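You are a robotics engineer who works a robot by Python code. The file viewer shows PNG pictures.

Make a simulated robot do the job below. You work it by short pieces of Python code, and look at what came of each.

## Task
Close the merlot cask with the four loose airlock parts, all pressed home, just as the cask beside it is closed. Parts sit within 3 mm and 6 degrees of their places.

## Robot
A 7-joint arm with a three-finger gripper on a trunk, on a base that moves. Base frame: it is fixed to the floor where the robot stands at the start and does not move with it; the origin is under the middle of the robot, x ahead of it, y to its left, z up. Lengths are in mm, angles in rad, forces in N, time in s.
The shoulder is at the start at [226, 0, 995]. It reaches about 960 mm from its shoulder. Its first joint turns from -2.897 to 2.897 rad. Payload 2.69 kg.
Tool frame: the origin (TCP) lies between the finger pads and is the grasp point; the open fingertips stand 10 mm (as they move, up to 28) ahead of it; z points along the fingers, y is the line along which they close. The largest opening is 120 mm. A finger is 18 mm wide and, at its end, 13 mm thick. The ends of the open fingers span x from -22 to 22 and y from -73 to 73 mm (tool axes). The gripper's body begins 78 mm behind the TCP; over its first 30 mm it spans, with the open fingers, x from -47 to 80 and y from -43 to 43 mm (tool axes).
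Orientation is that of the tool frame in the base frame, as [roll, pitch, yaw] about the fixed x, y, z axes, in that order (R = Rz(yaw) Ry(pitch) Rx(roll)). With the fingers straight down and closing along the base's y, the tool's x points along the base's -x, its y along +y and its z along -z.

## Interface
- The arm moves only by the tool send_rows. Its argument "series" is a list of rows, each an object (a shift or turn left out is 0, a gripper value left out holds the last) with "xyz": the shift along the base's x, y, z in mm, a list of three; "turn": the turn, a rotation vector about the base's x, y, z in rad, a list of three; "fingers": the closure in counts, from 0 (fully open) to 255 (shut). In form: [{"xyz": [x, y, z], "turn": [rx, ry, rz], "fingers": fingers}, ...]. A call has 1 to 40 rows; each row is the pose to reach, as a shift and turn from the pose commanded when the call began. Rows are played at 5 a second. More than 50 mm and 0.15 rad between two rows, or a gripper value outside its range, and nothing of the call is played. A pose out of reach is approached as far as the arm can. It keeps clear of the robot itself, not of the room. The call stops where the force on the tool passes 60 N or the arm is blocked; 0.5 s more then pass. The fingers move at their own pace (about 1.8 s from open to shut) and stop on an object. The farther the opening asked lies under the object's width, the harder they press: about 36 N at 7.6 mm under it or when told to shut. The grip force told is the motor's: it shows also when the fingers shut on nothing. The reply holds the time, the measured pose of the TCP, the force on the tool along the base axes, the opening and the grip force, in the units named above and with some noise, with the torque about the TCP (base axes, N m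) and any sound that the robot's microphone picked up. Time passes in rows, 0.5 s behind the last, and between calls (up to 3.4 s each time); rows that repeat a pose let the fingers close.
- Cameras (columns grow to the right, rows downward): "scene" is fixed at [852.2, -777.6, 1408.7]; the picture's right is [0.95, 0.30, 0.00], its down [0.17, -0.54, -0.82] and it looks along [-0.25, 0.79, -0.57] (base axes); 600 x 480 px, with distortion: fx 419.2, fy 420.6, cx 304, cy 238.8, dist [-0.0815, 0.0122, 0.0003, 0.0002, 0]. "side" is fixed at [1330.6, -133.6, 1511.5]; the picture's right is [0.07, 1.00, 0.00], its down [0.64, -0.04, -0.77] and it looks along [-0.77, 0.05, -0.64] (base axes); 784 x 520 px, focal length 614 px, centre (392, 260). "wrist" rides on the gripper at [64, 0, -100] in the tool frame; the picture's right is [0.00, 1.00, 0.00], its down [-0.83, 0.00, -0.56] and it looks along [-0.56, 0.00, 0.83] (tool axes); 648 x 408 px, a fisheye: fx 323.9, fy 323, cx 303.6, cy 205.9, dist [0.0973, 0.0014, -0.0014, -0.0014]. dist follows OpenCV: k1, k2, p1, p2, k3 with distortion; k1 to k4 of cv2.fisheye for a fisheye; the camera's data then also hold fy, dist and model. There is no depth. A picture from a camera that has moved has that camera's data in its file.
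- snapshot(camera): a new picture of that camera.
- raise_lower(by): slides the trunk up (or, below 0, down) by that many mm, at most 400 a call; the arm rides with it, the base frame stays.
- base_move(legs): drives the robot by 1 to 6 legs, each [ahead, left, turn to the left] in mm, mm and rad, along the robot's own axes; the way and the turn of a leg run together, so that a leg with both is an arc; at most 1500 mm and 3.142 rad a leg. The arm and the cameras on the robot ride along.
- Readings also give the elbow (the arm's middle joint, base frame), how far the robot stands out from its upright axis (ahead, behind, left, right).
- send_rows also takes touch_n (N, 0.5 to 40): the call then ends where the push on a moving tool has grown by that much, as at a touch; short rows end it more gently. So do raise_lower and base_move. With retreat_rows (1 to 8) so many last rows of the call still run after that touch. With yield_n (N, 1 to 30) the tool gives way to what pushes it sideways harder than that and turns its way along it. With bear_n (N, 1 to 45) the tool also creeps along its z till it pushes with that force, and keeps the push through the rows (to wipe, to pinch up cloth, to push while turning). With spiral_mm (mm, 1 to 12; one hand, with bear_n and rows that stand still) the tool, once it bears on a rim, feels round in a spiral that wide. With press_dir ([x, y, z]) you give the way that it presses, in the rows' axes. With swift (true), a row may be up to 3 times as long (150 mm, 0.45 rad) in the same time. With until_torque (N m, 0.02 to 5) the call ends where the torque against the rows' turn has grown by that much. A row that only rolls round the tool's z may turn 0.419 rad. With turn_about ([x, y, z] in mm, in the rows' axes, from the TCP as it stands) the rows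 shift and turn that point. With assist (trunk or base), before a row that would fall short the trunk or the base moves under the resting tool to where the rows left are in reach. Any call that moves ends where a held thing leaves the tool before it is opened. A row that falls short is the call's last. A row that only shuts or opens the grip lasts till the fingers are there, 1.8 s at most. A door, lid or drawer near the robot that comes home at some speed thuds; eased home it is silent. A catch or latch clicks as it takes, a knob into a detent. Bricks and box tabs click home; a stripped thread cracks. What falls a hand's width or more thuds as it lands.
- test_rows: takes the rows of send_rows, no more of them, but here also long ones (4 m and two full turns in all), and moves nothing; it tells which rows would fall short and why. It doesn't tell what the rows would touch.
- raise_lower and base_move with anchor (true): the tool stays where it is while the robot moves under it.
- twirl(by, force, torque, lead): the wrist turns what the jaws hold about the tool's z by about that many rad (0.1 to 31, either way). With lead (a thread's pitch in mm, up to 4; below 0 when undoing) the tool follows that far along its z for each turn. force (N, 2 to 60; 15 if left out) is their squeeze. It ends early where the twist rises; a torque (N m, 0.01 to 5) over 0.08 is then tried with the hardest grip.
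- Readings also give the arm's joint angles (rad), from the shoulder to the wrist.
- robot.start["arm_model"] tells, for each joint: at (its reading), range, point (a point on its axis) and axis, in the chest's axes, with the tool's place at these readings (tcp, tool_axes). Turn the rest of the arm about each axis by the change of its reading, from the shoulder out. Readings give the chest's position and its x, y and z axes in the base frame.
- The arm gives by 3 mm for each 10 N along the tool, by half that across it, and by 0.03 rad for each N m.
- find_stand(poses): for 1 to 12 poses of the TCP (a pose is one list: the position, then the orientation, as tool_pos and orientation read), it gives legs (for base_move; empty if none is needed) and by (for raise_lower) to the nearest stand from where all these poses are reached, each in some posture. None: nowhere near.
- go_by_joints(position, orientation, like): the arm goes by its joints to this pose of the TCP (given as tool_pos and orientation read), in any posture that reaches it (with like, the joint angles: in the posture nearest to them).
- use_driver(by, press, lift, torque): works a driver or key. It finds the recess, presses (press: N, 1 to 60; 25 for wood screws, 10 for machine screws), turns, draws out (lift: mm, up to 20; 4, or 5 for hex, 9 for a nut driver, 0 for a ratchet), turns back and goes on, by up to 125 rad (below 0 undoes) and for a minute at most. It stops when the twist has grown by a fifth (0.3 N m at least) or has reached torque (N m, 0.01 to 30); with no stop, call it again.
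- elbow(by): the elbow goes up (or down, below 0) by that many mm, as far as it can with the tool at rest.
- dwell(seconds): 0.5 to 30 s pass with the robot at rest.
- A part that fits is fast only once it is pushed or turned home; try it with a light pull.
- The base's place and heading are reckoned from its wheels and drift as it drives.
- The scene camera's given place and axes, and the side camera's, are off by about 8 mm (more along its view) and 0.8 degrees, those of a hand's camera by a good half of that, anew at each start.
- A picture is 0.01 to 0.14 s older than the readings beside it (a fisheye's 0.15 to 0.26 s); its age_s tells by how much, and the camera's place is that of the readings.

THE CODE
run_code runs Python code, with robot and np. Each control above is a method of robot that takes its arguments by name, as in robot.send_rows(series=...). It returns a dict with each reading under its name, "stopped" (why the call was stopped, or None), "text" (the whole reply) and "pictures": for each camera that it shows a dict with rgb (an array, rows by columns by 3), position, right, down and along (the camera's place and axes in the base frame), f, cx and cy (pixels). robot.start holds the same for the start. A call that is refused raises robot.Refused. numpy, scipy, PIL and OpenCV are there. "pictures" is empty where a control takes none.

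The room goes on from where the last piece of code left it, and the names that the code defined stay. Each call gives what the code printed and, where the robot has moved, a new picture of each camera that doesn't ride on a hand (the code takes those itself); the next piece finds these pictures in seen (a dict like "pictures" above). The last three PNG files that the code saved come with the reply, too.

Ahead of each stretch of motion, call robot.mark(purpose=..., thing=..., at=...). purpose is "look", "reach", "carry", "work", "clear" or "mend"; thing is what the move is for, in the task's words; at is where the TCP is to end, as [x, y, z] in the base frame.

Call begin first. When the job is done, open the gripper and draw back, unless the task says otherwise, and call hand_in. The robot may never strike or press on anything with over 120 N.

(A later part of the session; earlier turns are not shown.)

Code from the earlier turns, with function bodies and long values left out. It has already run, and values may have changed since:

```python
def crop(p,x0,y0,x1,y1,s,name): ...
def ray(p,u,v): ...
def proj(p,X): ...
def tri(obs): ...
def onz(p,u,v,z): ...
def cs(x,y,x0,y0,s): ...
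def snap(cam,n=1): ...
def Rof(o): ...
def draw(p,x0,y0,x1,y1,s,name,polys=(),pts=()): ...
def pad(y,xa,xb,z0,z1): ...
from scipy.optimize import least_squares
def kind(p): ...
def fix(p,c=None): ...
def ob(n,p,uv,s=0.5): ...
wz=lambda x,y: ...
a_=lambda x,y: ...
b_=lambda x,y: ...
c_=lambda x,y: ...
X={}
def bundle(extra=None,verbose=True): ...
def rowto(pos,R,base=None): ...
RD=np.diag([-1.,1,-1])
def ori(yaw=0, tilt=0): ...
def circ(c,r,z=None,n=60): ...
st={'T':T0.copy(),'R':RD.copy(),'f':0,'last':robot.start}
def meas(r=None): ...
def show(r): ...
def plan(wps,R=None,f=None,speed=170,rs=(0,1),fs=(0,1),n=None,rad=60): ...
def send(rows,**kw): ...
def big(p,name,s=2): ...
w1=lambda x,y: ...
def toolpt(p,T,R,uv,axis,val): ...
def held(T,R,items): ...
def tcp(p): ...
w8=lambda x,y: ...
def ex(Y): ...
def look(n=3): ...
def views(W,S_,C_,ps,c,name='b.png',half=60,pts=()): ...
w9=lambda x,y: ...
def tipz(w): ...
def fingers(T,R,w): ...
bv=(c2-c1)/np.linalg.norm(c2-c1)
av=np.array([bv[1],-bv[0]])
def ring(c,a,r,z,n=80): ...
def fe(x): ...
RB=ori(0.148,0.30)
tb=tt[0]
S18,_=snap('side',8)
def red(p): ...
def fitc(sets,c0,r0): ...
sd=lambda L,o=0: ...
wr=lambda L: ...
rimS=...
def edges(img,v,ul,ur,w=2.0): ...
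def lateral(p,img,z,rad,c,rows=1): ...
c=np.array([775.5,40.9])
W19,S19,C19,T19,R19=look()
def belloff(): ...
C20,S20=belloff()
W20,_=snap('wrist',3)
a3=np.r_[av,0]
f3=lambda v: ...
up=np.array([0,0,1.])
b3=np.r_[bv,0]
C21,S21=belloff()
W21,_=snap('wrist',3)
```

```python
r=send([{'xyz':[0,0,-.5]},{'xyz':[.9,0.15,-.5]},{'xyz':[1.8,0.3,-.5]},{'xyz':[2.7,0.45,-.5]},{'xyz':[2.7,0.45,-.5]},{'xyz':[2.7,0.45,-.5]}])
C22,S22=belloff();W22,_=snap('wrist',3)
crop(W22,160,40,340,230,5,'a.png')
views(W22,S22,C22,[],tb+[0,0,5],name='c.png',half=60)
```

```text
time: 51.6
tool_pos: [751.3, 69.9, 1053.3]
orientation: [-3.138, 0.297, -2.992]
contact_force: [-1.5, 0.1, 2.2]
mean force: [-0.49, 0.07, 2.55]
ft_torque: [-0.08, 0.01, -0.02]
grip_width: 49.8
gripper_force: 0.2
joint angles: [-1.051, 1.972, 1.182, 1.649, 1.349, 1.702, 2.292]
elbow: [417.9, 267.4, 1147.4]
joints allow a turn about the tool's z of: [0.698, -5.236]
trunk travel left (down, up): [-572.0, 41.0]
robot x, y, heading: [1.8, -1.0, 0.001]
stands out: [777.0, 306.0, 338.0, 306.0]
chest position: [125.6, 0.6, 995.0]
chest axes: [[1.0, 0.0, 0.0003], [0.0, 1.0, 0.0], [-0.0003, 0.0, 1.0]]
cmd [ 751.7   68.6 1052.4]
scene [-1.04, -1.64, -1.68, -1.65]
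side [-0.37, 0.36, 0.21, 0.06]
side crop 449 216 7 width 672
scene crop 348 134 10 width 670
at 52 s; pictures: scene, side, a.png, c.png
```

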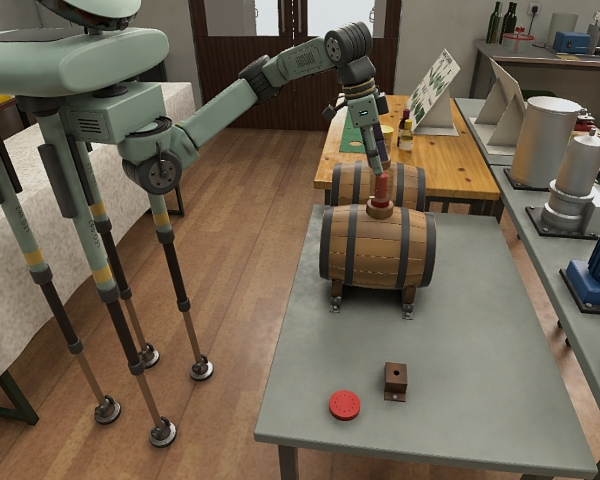

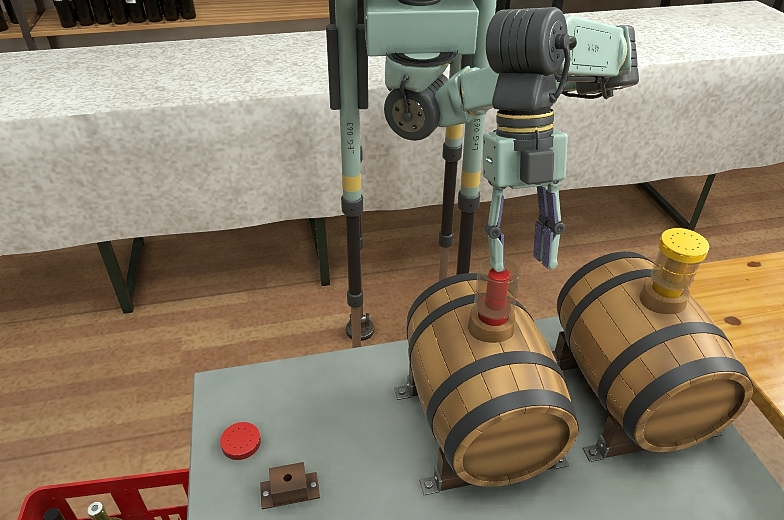

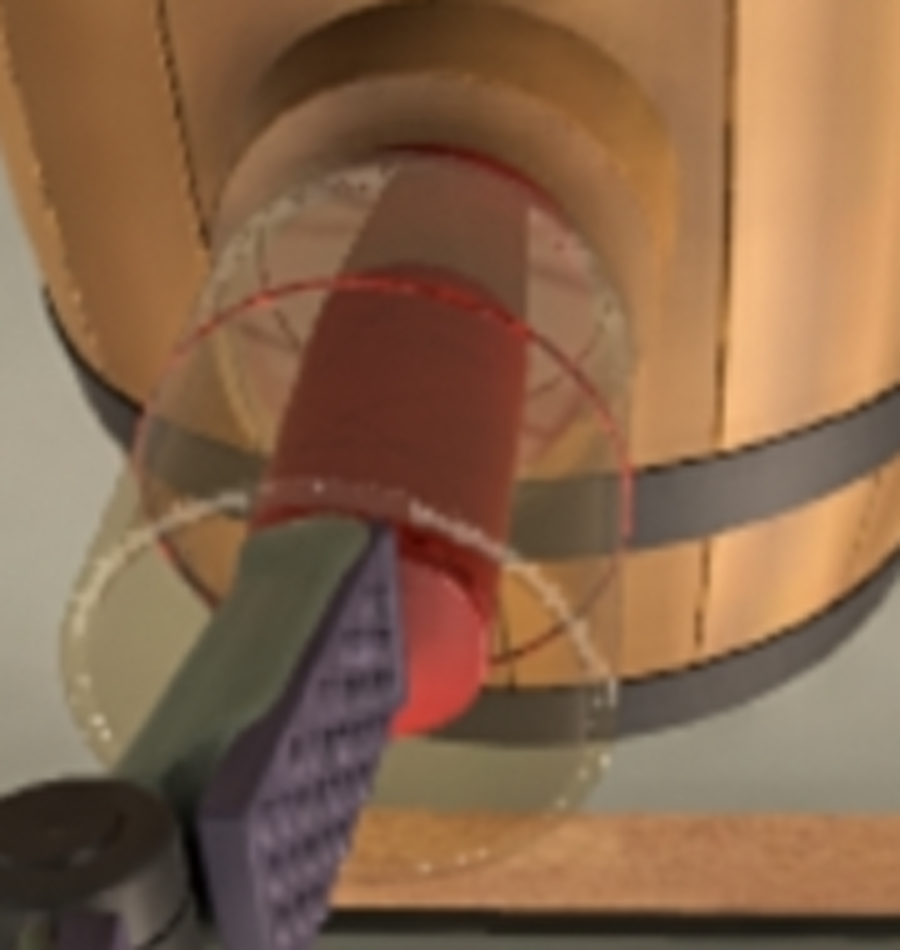

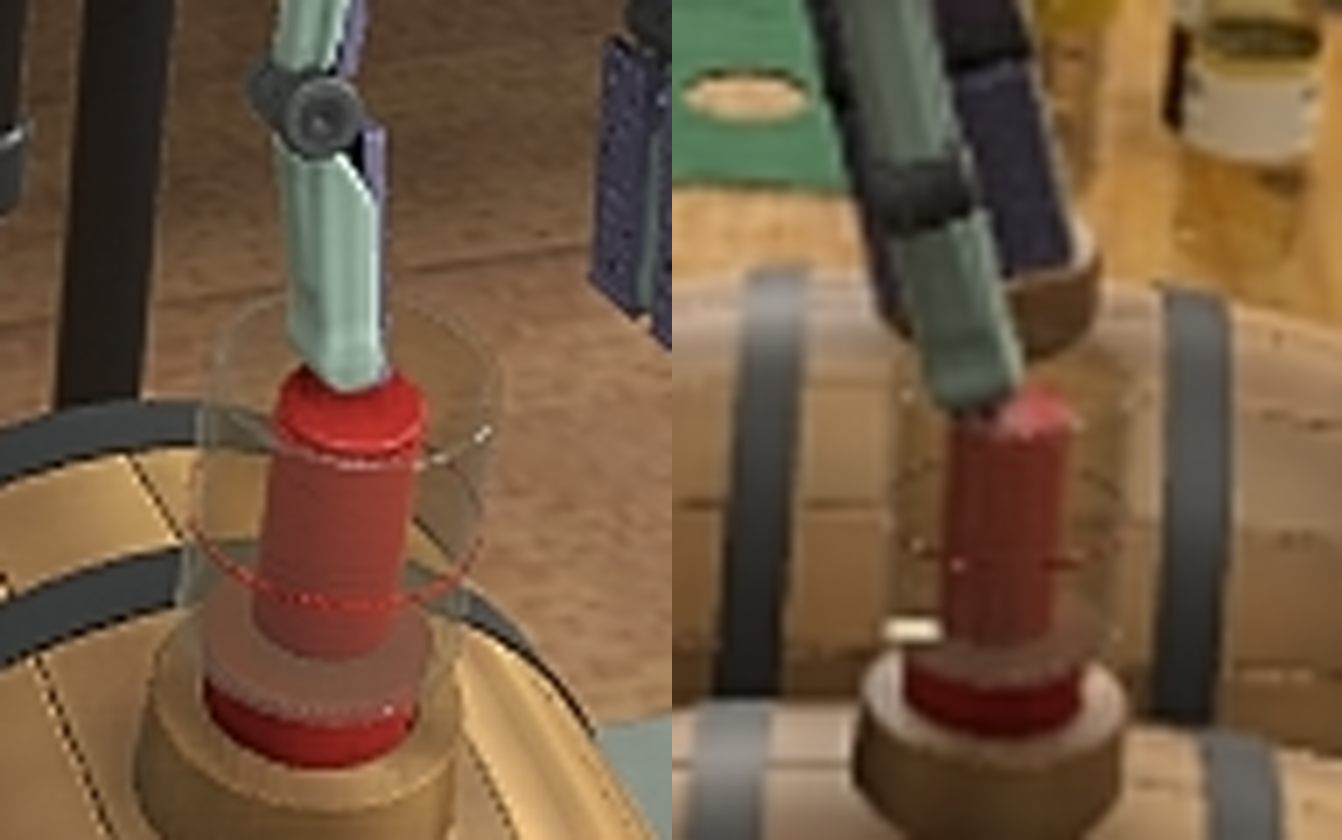

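```python
st['T']=np.array([752.3,69.0,1052.3]);st['R']=RB.copy()
l=X['lid top']
rows=plan([(753,69,1100),(775,-60,1080),(l[0]-1,l[1]+15,860),(l[0]-1,l[1],795)],R=RD,f=85,speed=200,rs=(.08,.6),fs=(.15,.6),rad=45)
rows=[{'xyz':[.7,0,0]},{'xyz':[.7,0,2.5]}]+rows
print([np.round(q['xyz']).tolist() for q in rows[:8]])
tr=robot.test_rows(series=rows)['text'];print(tr)
if tr.startswith('every'):
    robot.mark(purpose='reach',thing='airlock lid',at=[float(l[0]),float(l[1]),750])
    r=send(rows)
    W23,S23,C23,T23,R23=look()
    belloff()
    ps=[circ(l,29),circ(l,29,l[2]-12.5)]
    draw(fix(W23),170,30,450,280,4,'a.png',ps)
    views(W23,S23,C23,ps+fingers(T23,R23,r['grip_width']),l+[0,0,20],half=60)
    views(W23,S23,C23,[],tb,name='c.png',half=60)
```

```text
[[1.0, 0.0, 0.0], [1.0, 0.0, 2.0], [0.0, 0.0, 10.0], [1.0, -4.0, 36.0], [9.0, -46.0, 41.0], [16.0, -89.0, 34.0], [22.0, -130.0, 20.0], [24.0, -165.0, -5.0]]
every row is in reach
time: 55.5
tool_pos: [784.7, -318.3, 796.1]
orientation: [3.14, 0.001, 3.14]
contact_force: [-0.8, 0.3, 0.6]
ft_torque: [0.0, 0.02, -0.02]
grip_width: 79.9
gripper_force: 0.1
joint angles: [-0.054, 1.684, 1.646, 1.145, 1.435, 1.55, 2.059]
elbow: [582.6, -18.7, 1031.5]
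joints allow a turn about the tool's z of: [0.873, -5.061]
trunk travel left (down, up): [-572.0, 41.0]
robot x, y, heading: [1.8, -1.0, 0.001]
stands out: [833.0, 306.0, 306.0, 379.0]
chest position: [125.8, 0.6, 995.0]
chest axes: [[1.0, 0.0, 0.0001], [0.0, 1.0, -0.0001], [-0.0001, 0.0001, 1.0]]
cmd [ 784.6 -318.8  795. ]
tcp by camera [ 784.7 -317.4  795.7] [-0.0005  0.0006 -0.0009]
scene [-0.15, -0.09, -0.64, -0.96]
side [0.02, 0.72, 0.56, 0.61]
side crop 189 369 7 width 672
scene crop 311 354 10 width 670
side crop 449 219 7 width 672
scene crop 347 136 10 width 670
at 56 s; pictures: scene, side, a.png, b.png, c.png
```

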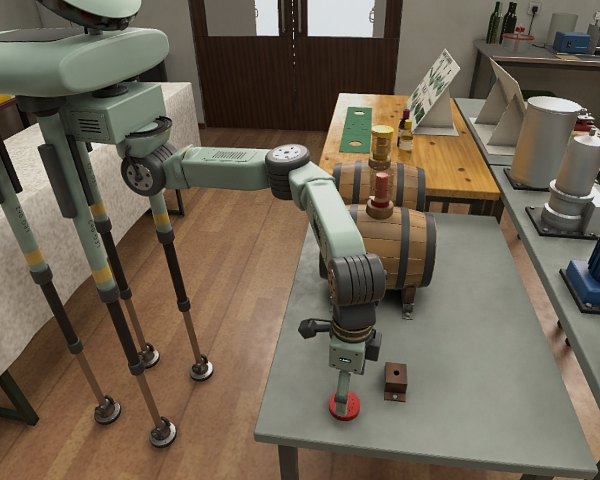

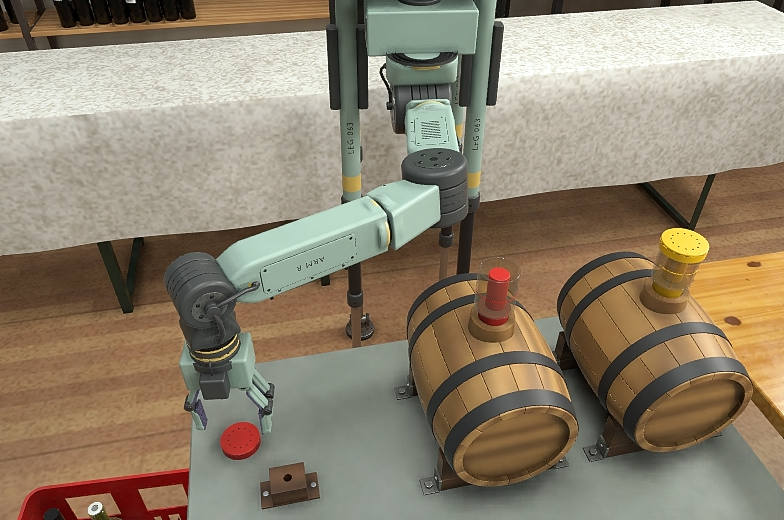

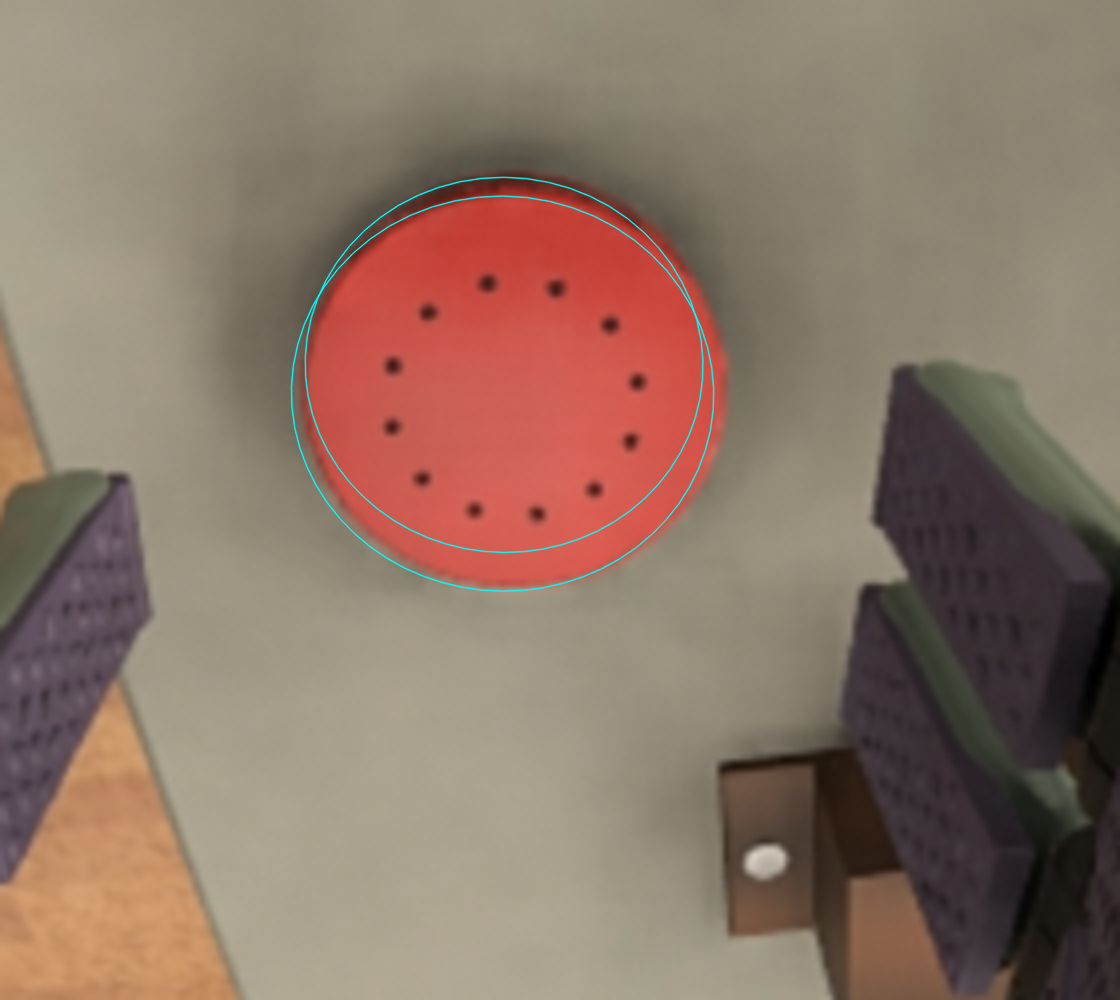

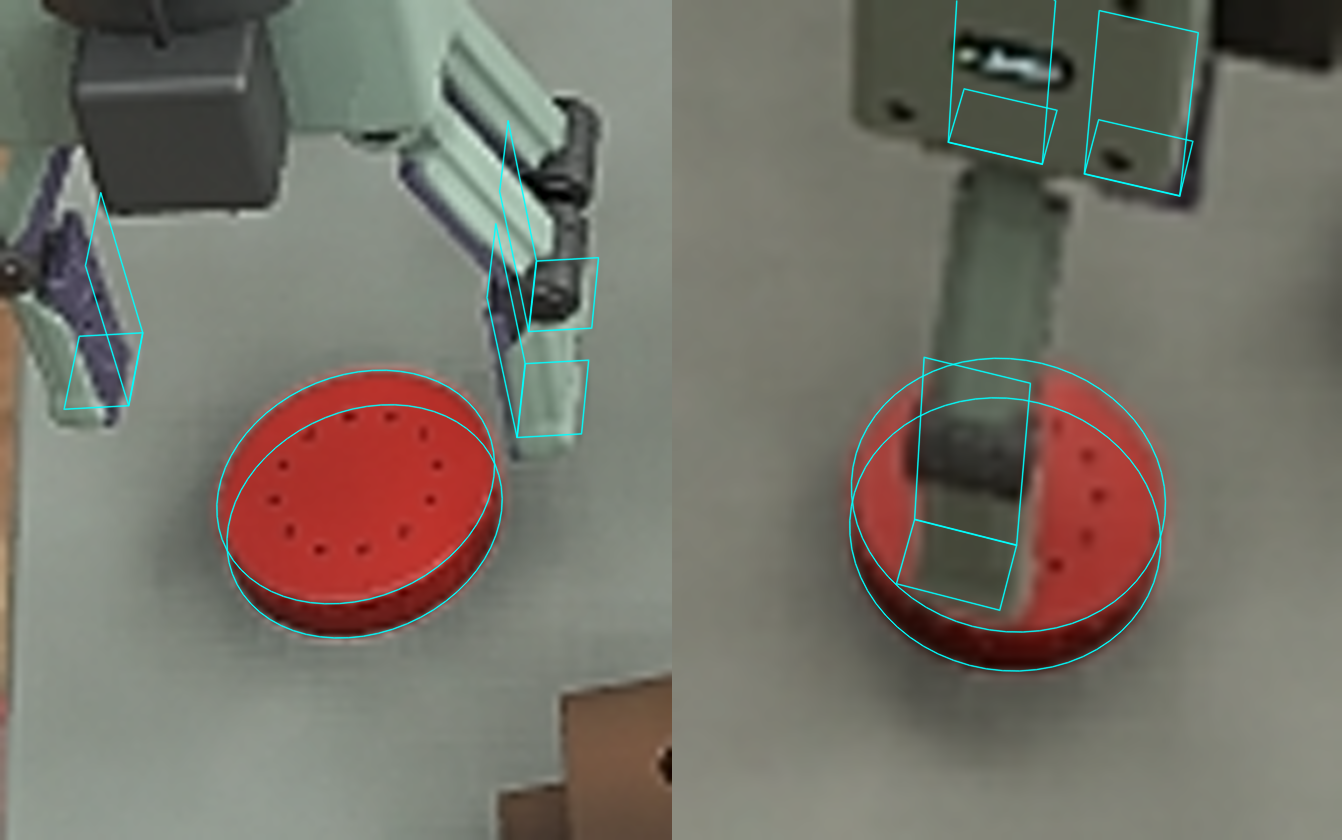

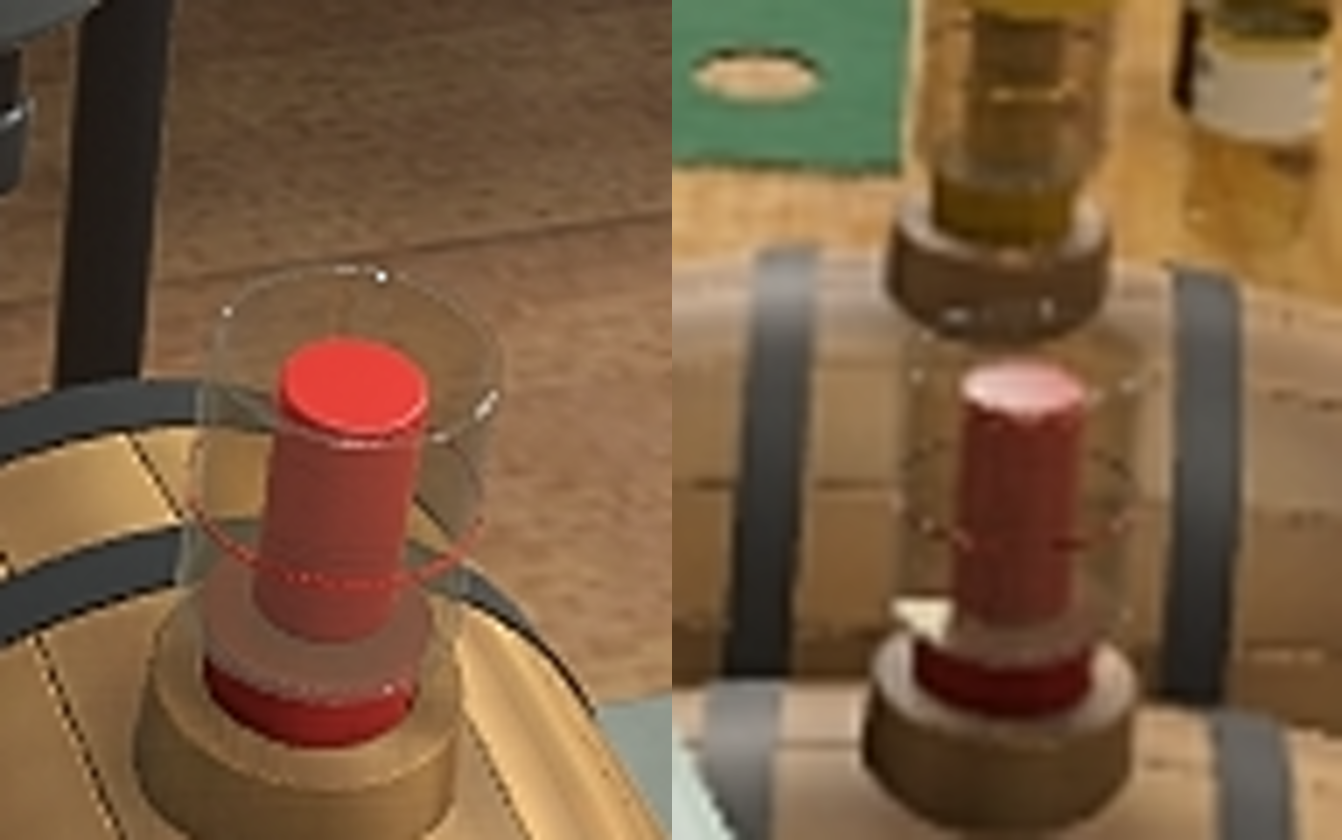

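```python
g=st['T']+[-1.1,0,0];g[2]=749.3
rows=plan([g],speed=70,f=105)
rows+=[dict(rows[-1],fingers=155),dict(rows[-1],fingers=155)]
r=send(rows)
W24,S24,C24,T24,R24=look()
ps=held(T24,R24,[(29,17.5),(29,30)])
draw(fix(W24),150,50,450,300,4,'a.png',ps)
views(W24,S24,C24,[circ(l,29),circ(l,29,l[2]-12.5)],l+[0,0,10],half=60)
```

```text
time: 57.7
tool_pos: [783.8, -318.0, 748.3]
orientation: [3.14, -0.001, 3.138]
contact_force: [-0.2, 1.0, 0.2]
mean force: [0.18, 0.23, 0.35]
ft_torque: [0.03, 0.0, -0.04]
grip_width: 57.0
gripper_force: 31.7
joint angles: [-0.052, 1.625, 1.684, 1.148, 1.473, 1.491, 2.054]
elbow: [586.3, -17.3, 1012.0]
joints allow a turn about the tool's z of: [0.873, -5.061]
trunk travel left (down, up): [-572.0, 41.0]
robot x, y, heading: [1.8, -1.0, 0.001]
stands out: [833.0, 306.0, 306.0, 368.0]
chest position: [125.8, 0.6, 994.9]
chest axes: [[1.0, 0.0, 0.0], [0.0, 1.0, 0.0], [0.0, 0.0, 1.0]]
cmd [ 783.5 -318.8  749.3]
tcp by camera [ 783.9 -318.8  749.2] [-0.      0.0039 -0.0023]
side crop 190 373 7 width 672
scene crop 310 357 10 width 670
at 58 s; pictures: scene, side, a.png, b.png
```

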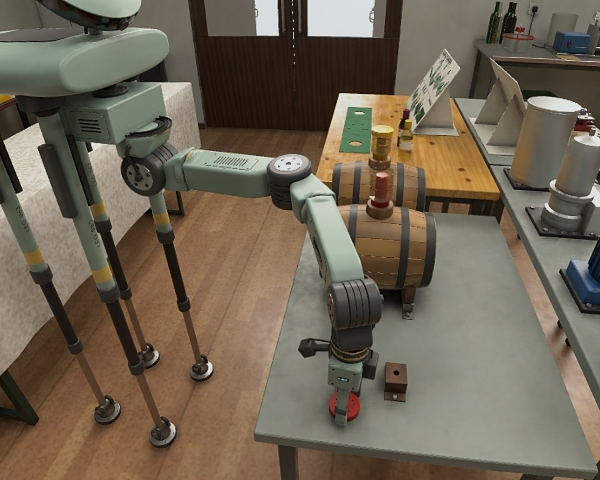

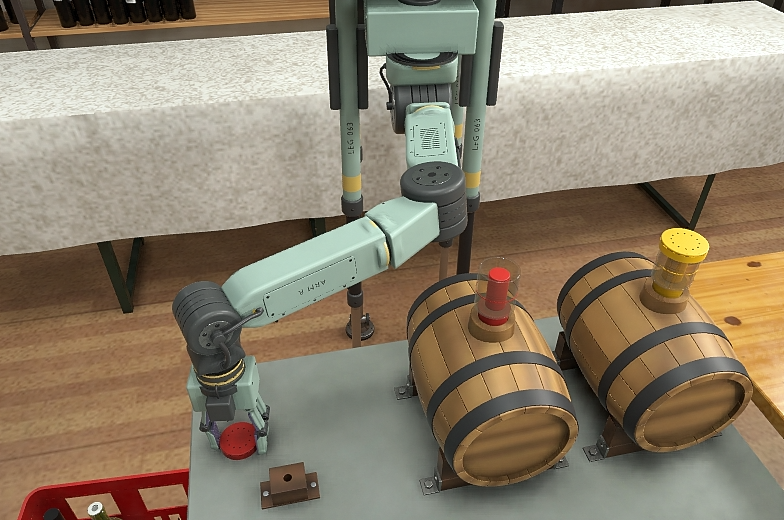

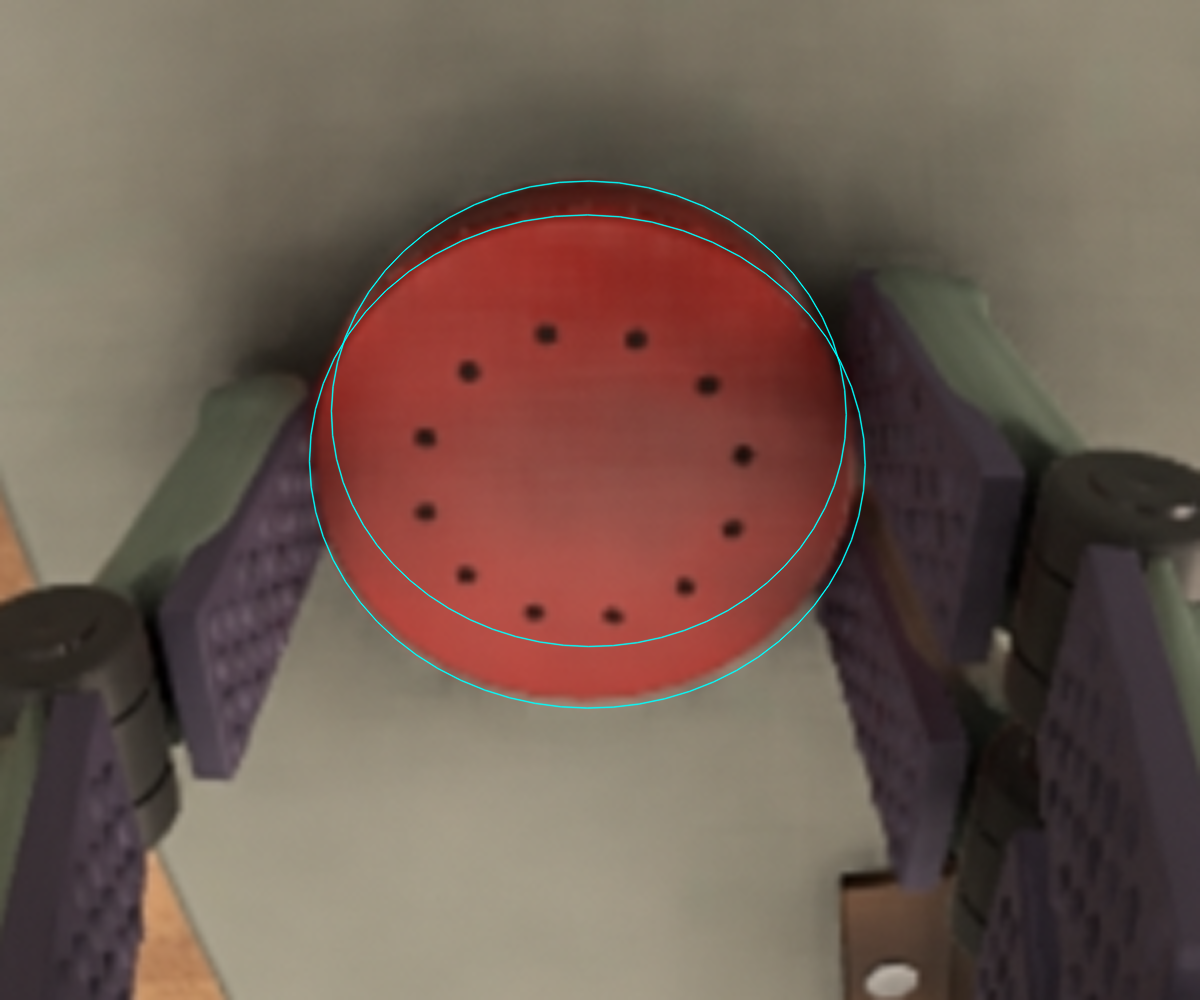

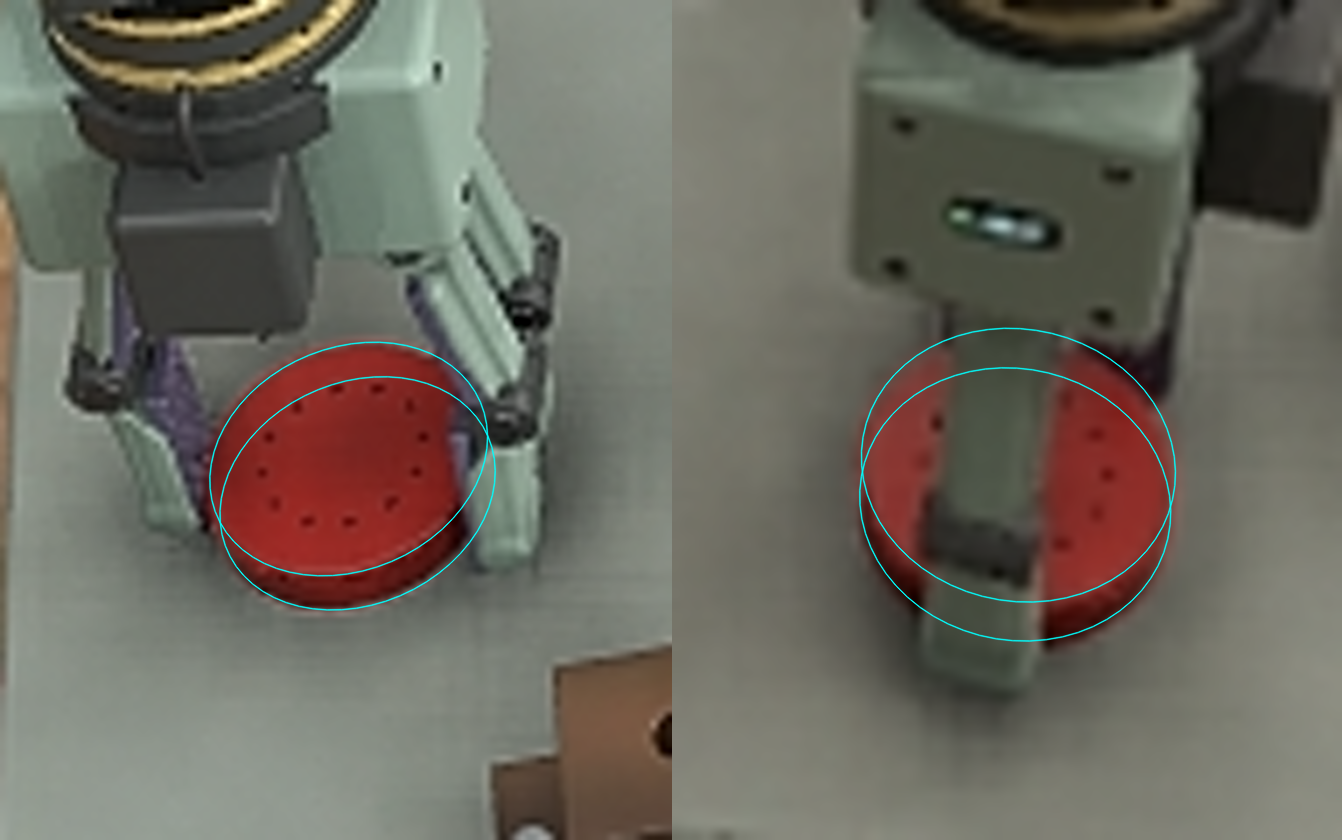

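```python
robot.mark(purpose='carry',thing='airlock lid',at=[774.3,40.7,1050])
p0=st['T'].copy()
rows=plan([(p0[0],p0[1]+10,880),(778,-100,1092),(774.3,40.7,1092),(774.3,40.7,1069)],speed=200,rad=60)
tr=robot.test_rows(series=rows)['text'];print(tr)
r=send(rows)
W25,S25,C25,T25,R25=look(6)
ps=held(T25,R25,[(28.6,18),(28.6,30)])+[circ(tb,26,1028)]
draw(fix(W25),150,40,450,290,4,'a.png',ps)
views(W25,S25,C25,ps,tb+[0,0,15],half=60)
views(W25,S25,C25,[],tb+[0,0,15],name='c.png',half=60)
```

```text
every row is in reach
time: 61.4
tool_pos: [774.7, 41.6, 1070.2]
orientation: [3.14, -0.001, 3.138]
contact_force: [0.3, 0.3, -0.3]
ft_torque: [0.01, -0.01, 0.0]
grip_width: 57.0
gripper_force: 31.5
joint angles: [-0.757, 2.012, 1.299, 1.215, 1.222, 1.96, 2.557]
elbow: [483.7, 194.7, 1155.2]
joints allow a turn about the tool's z of: [0.349, -5.585]
trunk travel left (down, up): [-572.0, 41.0]
robot x, y, heading: [1.8, -1.0, 0.001]
stands out: [825.0, 306.0, 306.0, 306.0]
chest position: [125.8, 0.6, 995.5]
chest axes: [[1.0, 0.0, 0.0], [0.0, 1.0, 0.0], [0.0, 0.0, 1.0]]
cmd [ 774.3   40.7 1069. ]
tcp by camera [ 774.8   42.9 1068.5] [-0.0003  0.0029 -0.0027]
side crop 450 209 7 width 672
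scene crop 348 130 10 width 670
side crop 450 209 7 width 672
scene crop 348 130 10 width 670
at 61 s; pictures: scene, side, a.png, b.png, c.png
```

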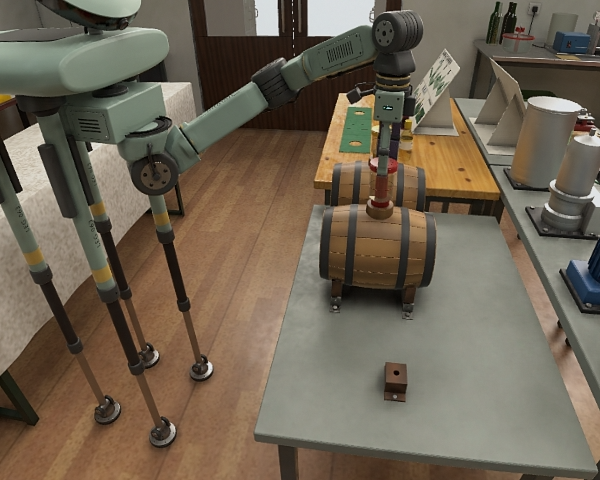

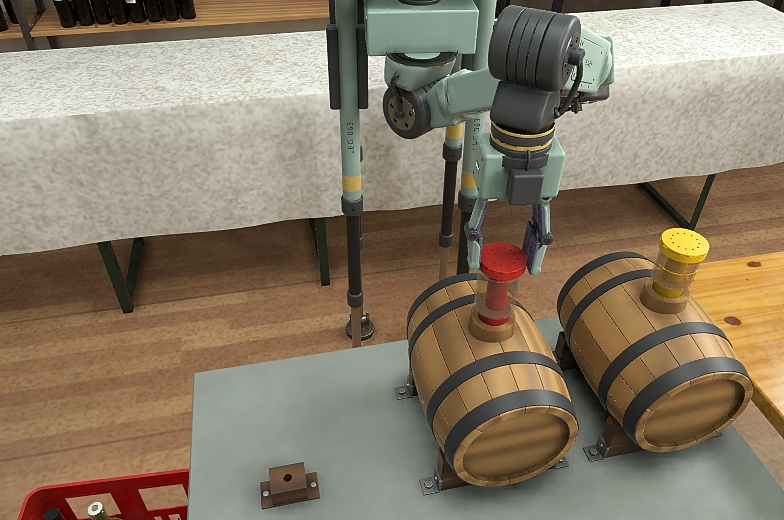

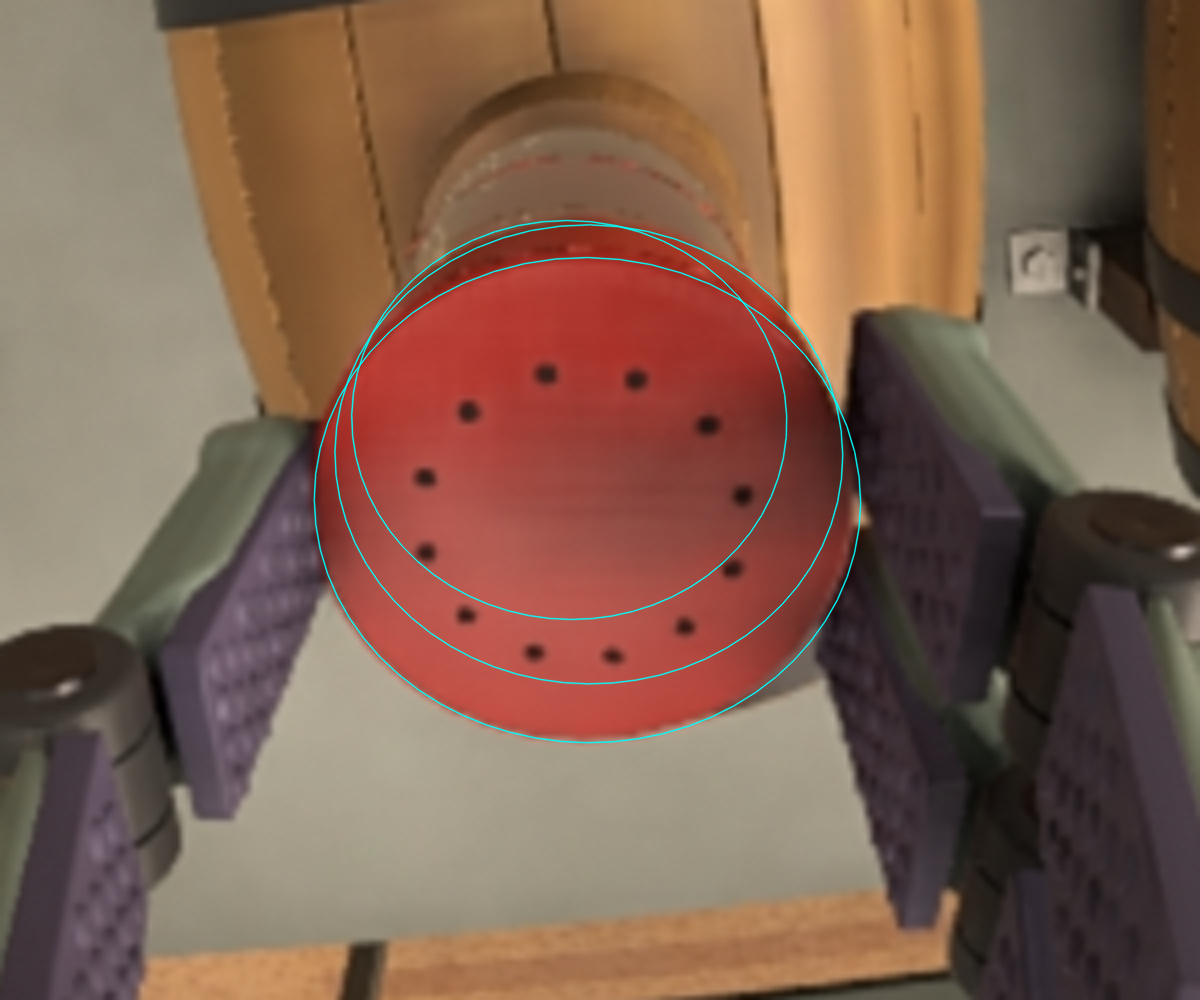

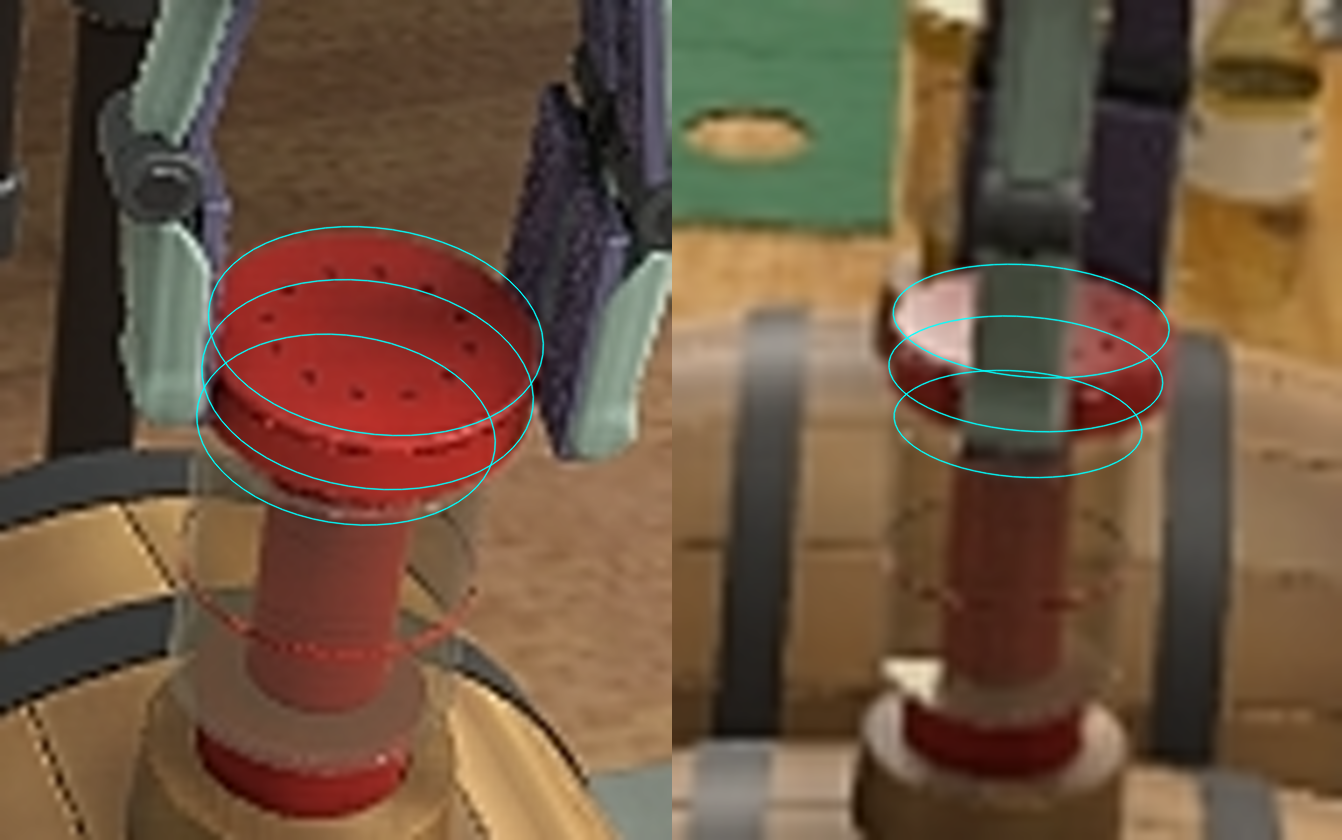

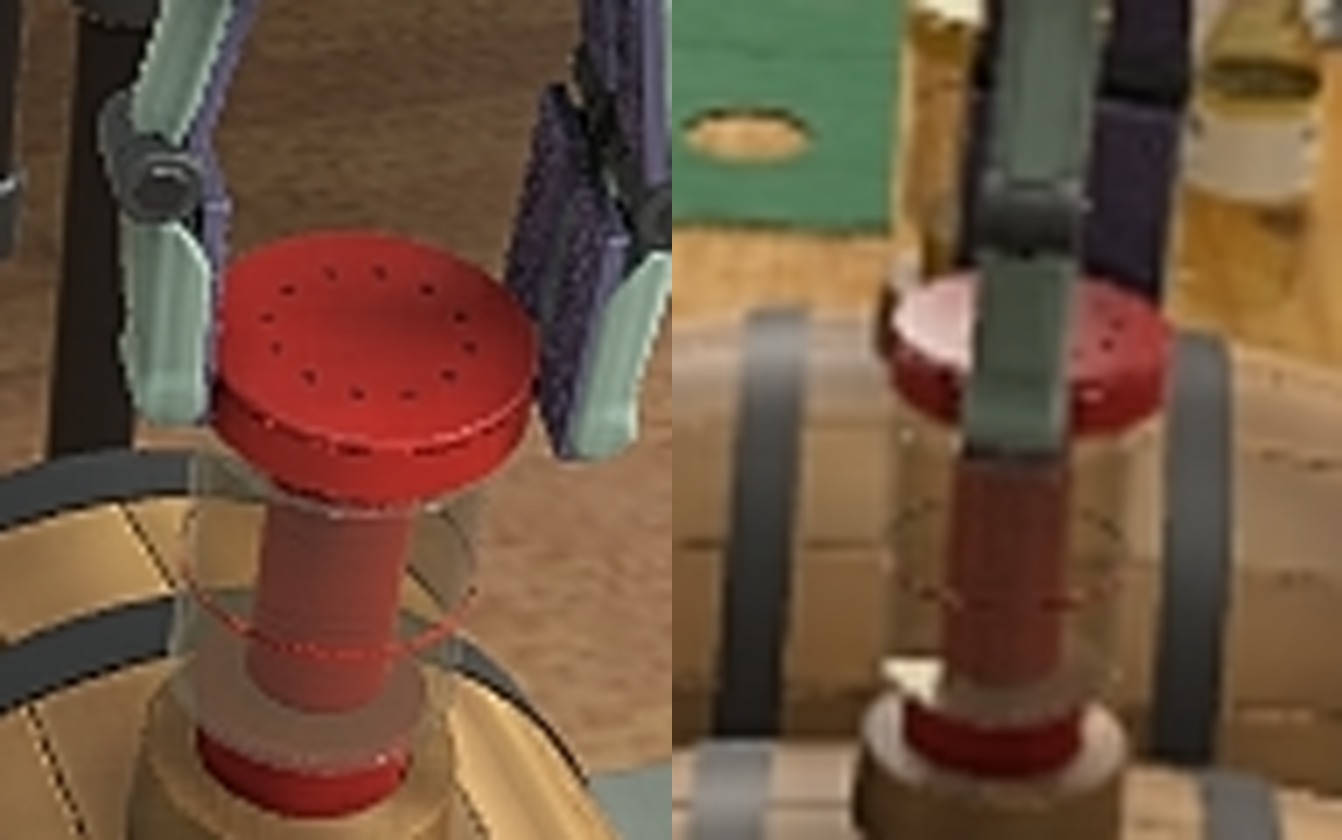

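```python
dots=np.array([(330,273),(380,272),(427,289),(461,317),(469,348),(450,377),(407,395),(357,394),(309,377),(277,348),(268,317),(288,289)])
cd=dots.mean(0);print(cd)
lt=tri([(fix(S25),*cs(*cd,450,209,7)),(fix(C25),*cs(1033-672,326,348,130,10))]);print('lid top',lt)
# rim of the cup from the side camera, with x fixed by the scene camera's tube axis
def fr(x):
    q=proj(fix(S18),circ([773.9,x[0],x[1]],x[2],n=1440))
    return [np.linalg.norm(q-e,axis=1).min() for e in rimS]
print('rim y,z,r',least_squares(fr,[40.5,1029,25],diff_step=1e-4).x)
print('lid lateral scene',[lateral(C25,red(C25),z,28.6,c,0) for z in(1040,1043,1046)])
crop(W25,230,50,360,130,9,'a.png')
```

```text
[368.58333333 333.        ]
lid top (array([ 775.5,   41.7, 1049.7]), [0.2, 0.2])
rim y,z,r [  41.18793243 1027.81235926   24.3907898 ]
lid lateral scene [array([ 0.48, 28.57]), array([-0.66, 30.27]), array([-0.54, 29.72])]
at 61 s; pictures: a.png
```

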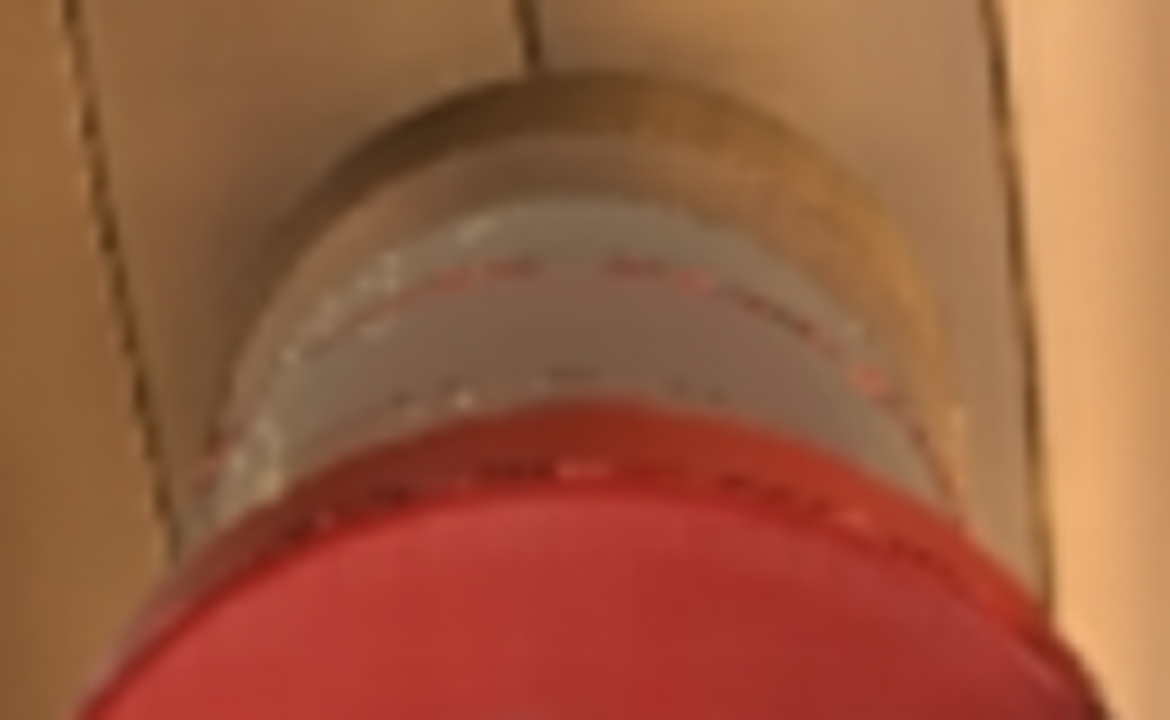

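```python
robot.mark(purpose='work',thing='airlock lid',at=[773.1,39.8,1051])
rows=[{'xyz':[-1.2,-.9,float(-z)]} for z in [3.5,7,10,13,15.5,18,20,22,24,26]]
r=send(rows,touch_n=10)
W26,S26,C26,T26,R26=look(4)
ps=[circ([773.9,40.8,0],28.6,X['yellow lid'][2]),circ([773.9,40.8,0],28.6,X['yellow lid'][2]-12.5)]
draw(fix(W26),150,40,450,290,4,'a.png',held(T26,R26,[(28.6,18),(28.6,30)]))
views(W26,S26,C26,ps,tb+[0,0,5],half=60)
```

```text
time: 63.9
tool_pos: [773.5, 39.3, 1051.3]
orientation: [3.14, 0.007, 3.139]
contact_force: [2.0, 1.0, 3.0]
ft_torque: [0.0, 0.0, 0.0]
grip_width: 57.0
gripper_force: 30.8
joint angles: [-0.782, 1.984, 1.299, 1.279, 1.232, 1.925, 2.529]
elbow: [479.1, 206.2, 1149.7]
joints allow a turn about the tool's z of: [0.349, -5.585]
trunk travel left (down, up): [-573.0, 40.0]
robot x, y, heading: [1.8, -1.0, 0.001]
stands out: [823.0, 306.0, 306.0, 306.0]
chest position: [125.7, 0.6, 995.4]
chest axes: [[1.0, 0.0, 0.0001], [0.0, 1.0, 0.0], [-0.0001, 0.0, 1.0]]
heard: snap
stopped in row 10: the force on the tool changed by as much as was asked; the commanded pose now lies on the row's line, as far along as the tool got
cmd [ 773.5   39.3 1051.3]
tcp by camera [ 773.    41.  1051.2] [ 0.0016 -0.0055 -0.0014]
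side crop 449 216 7 width 672
scene crop 348 134 10 width 670
at 64 s; pictures: scene, side, a.png, b.png
```

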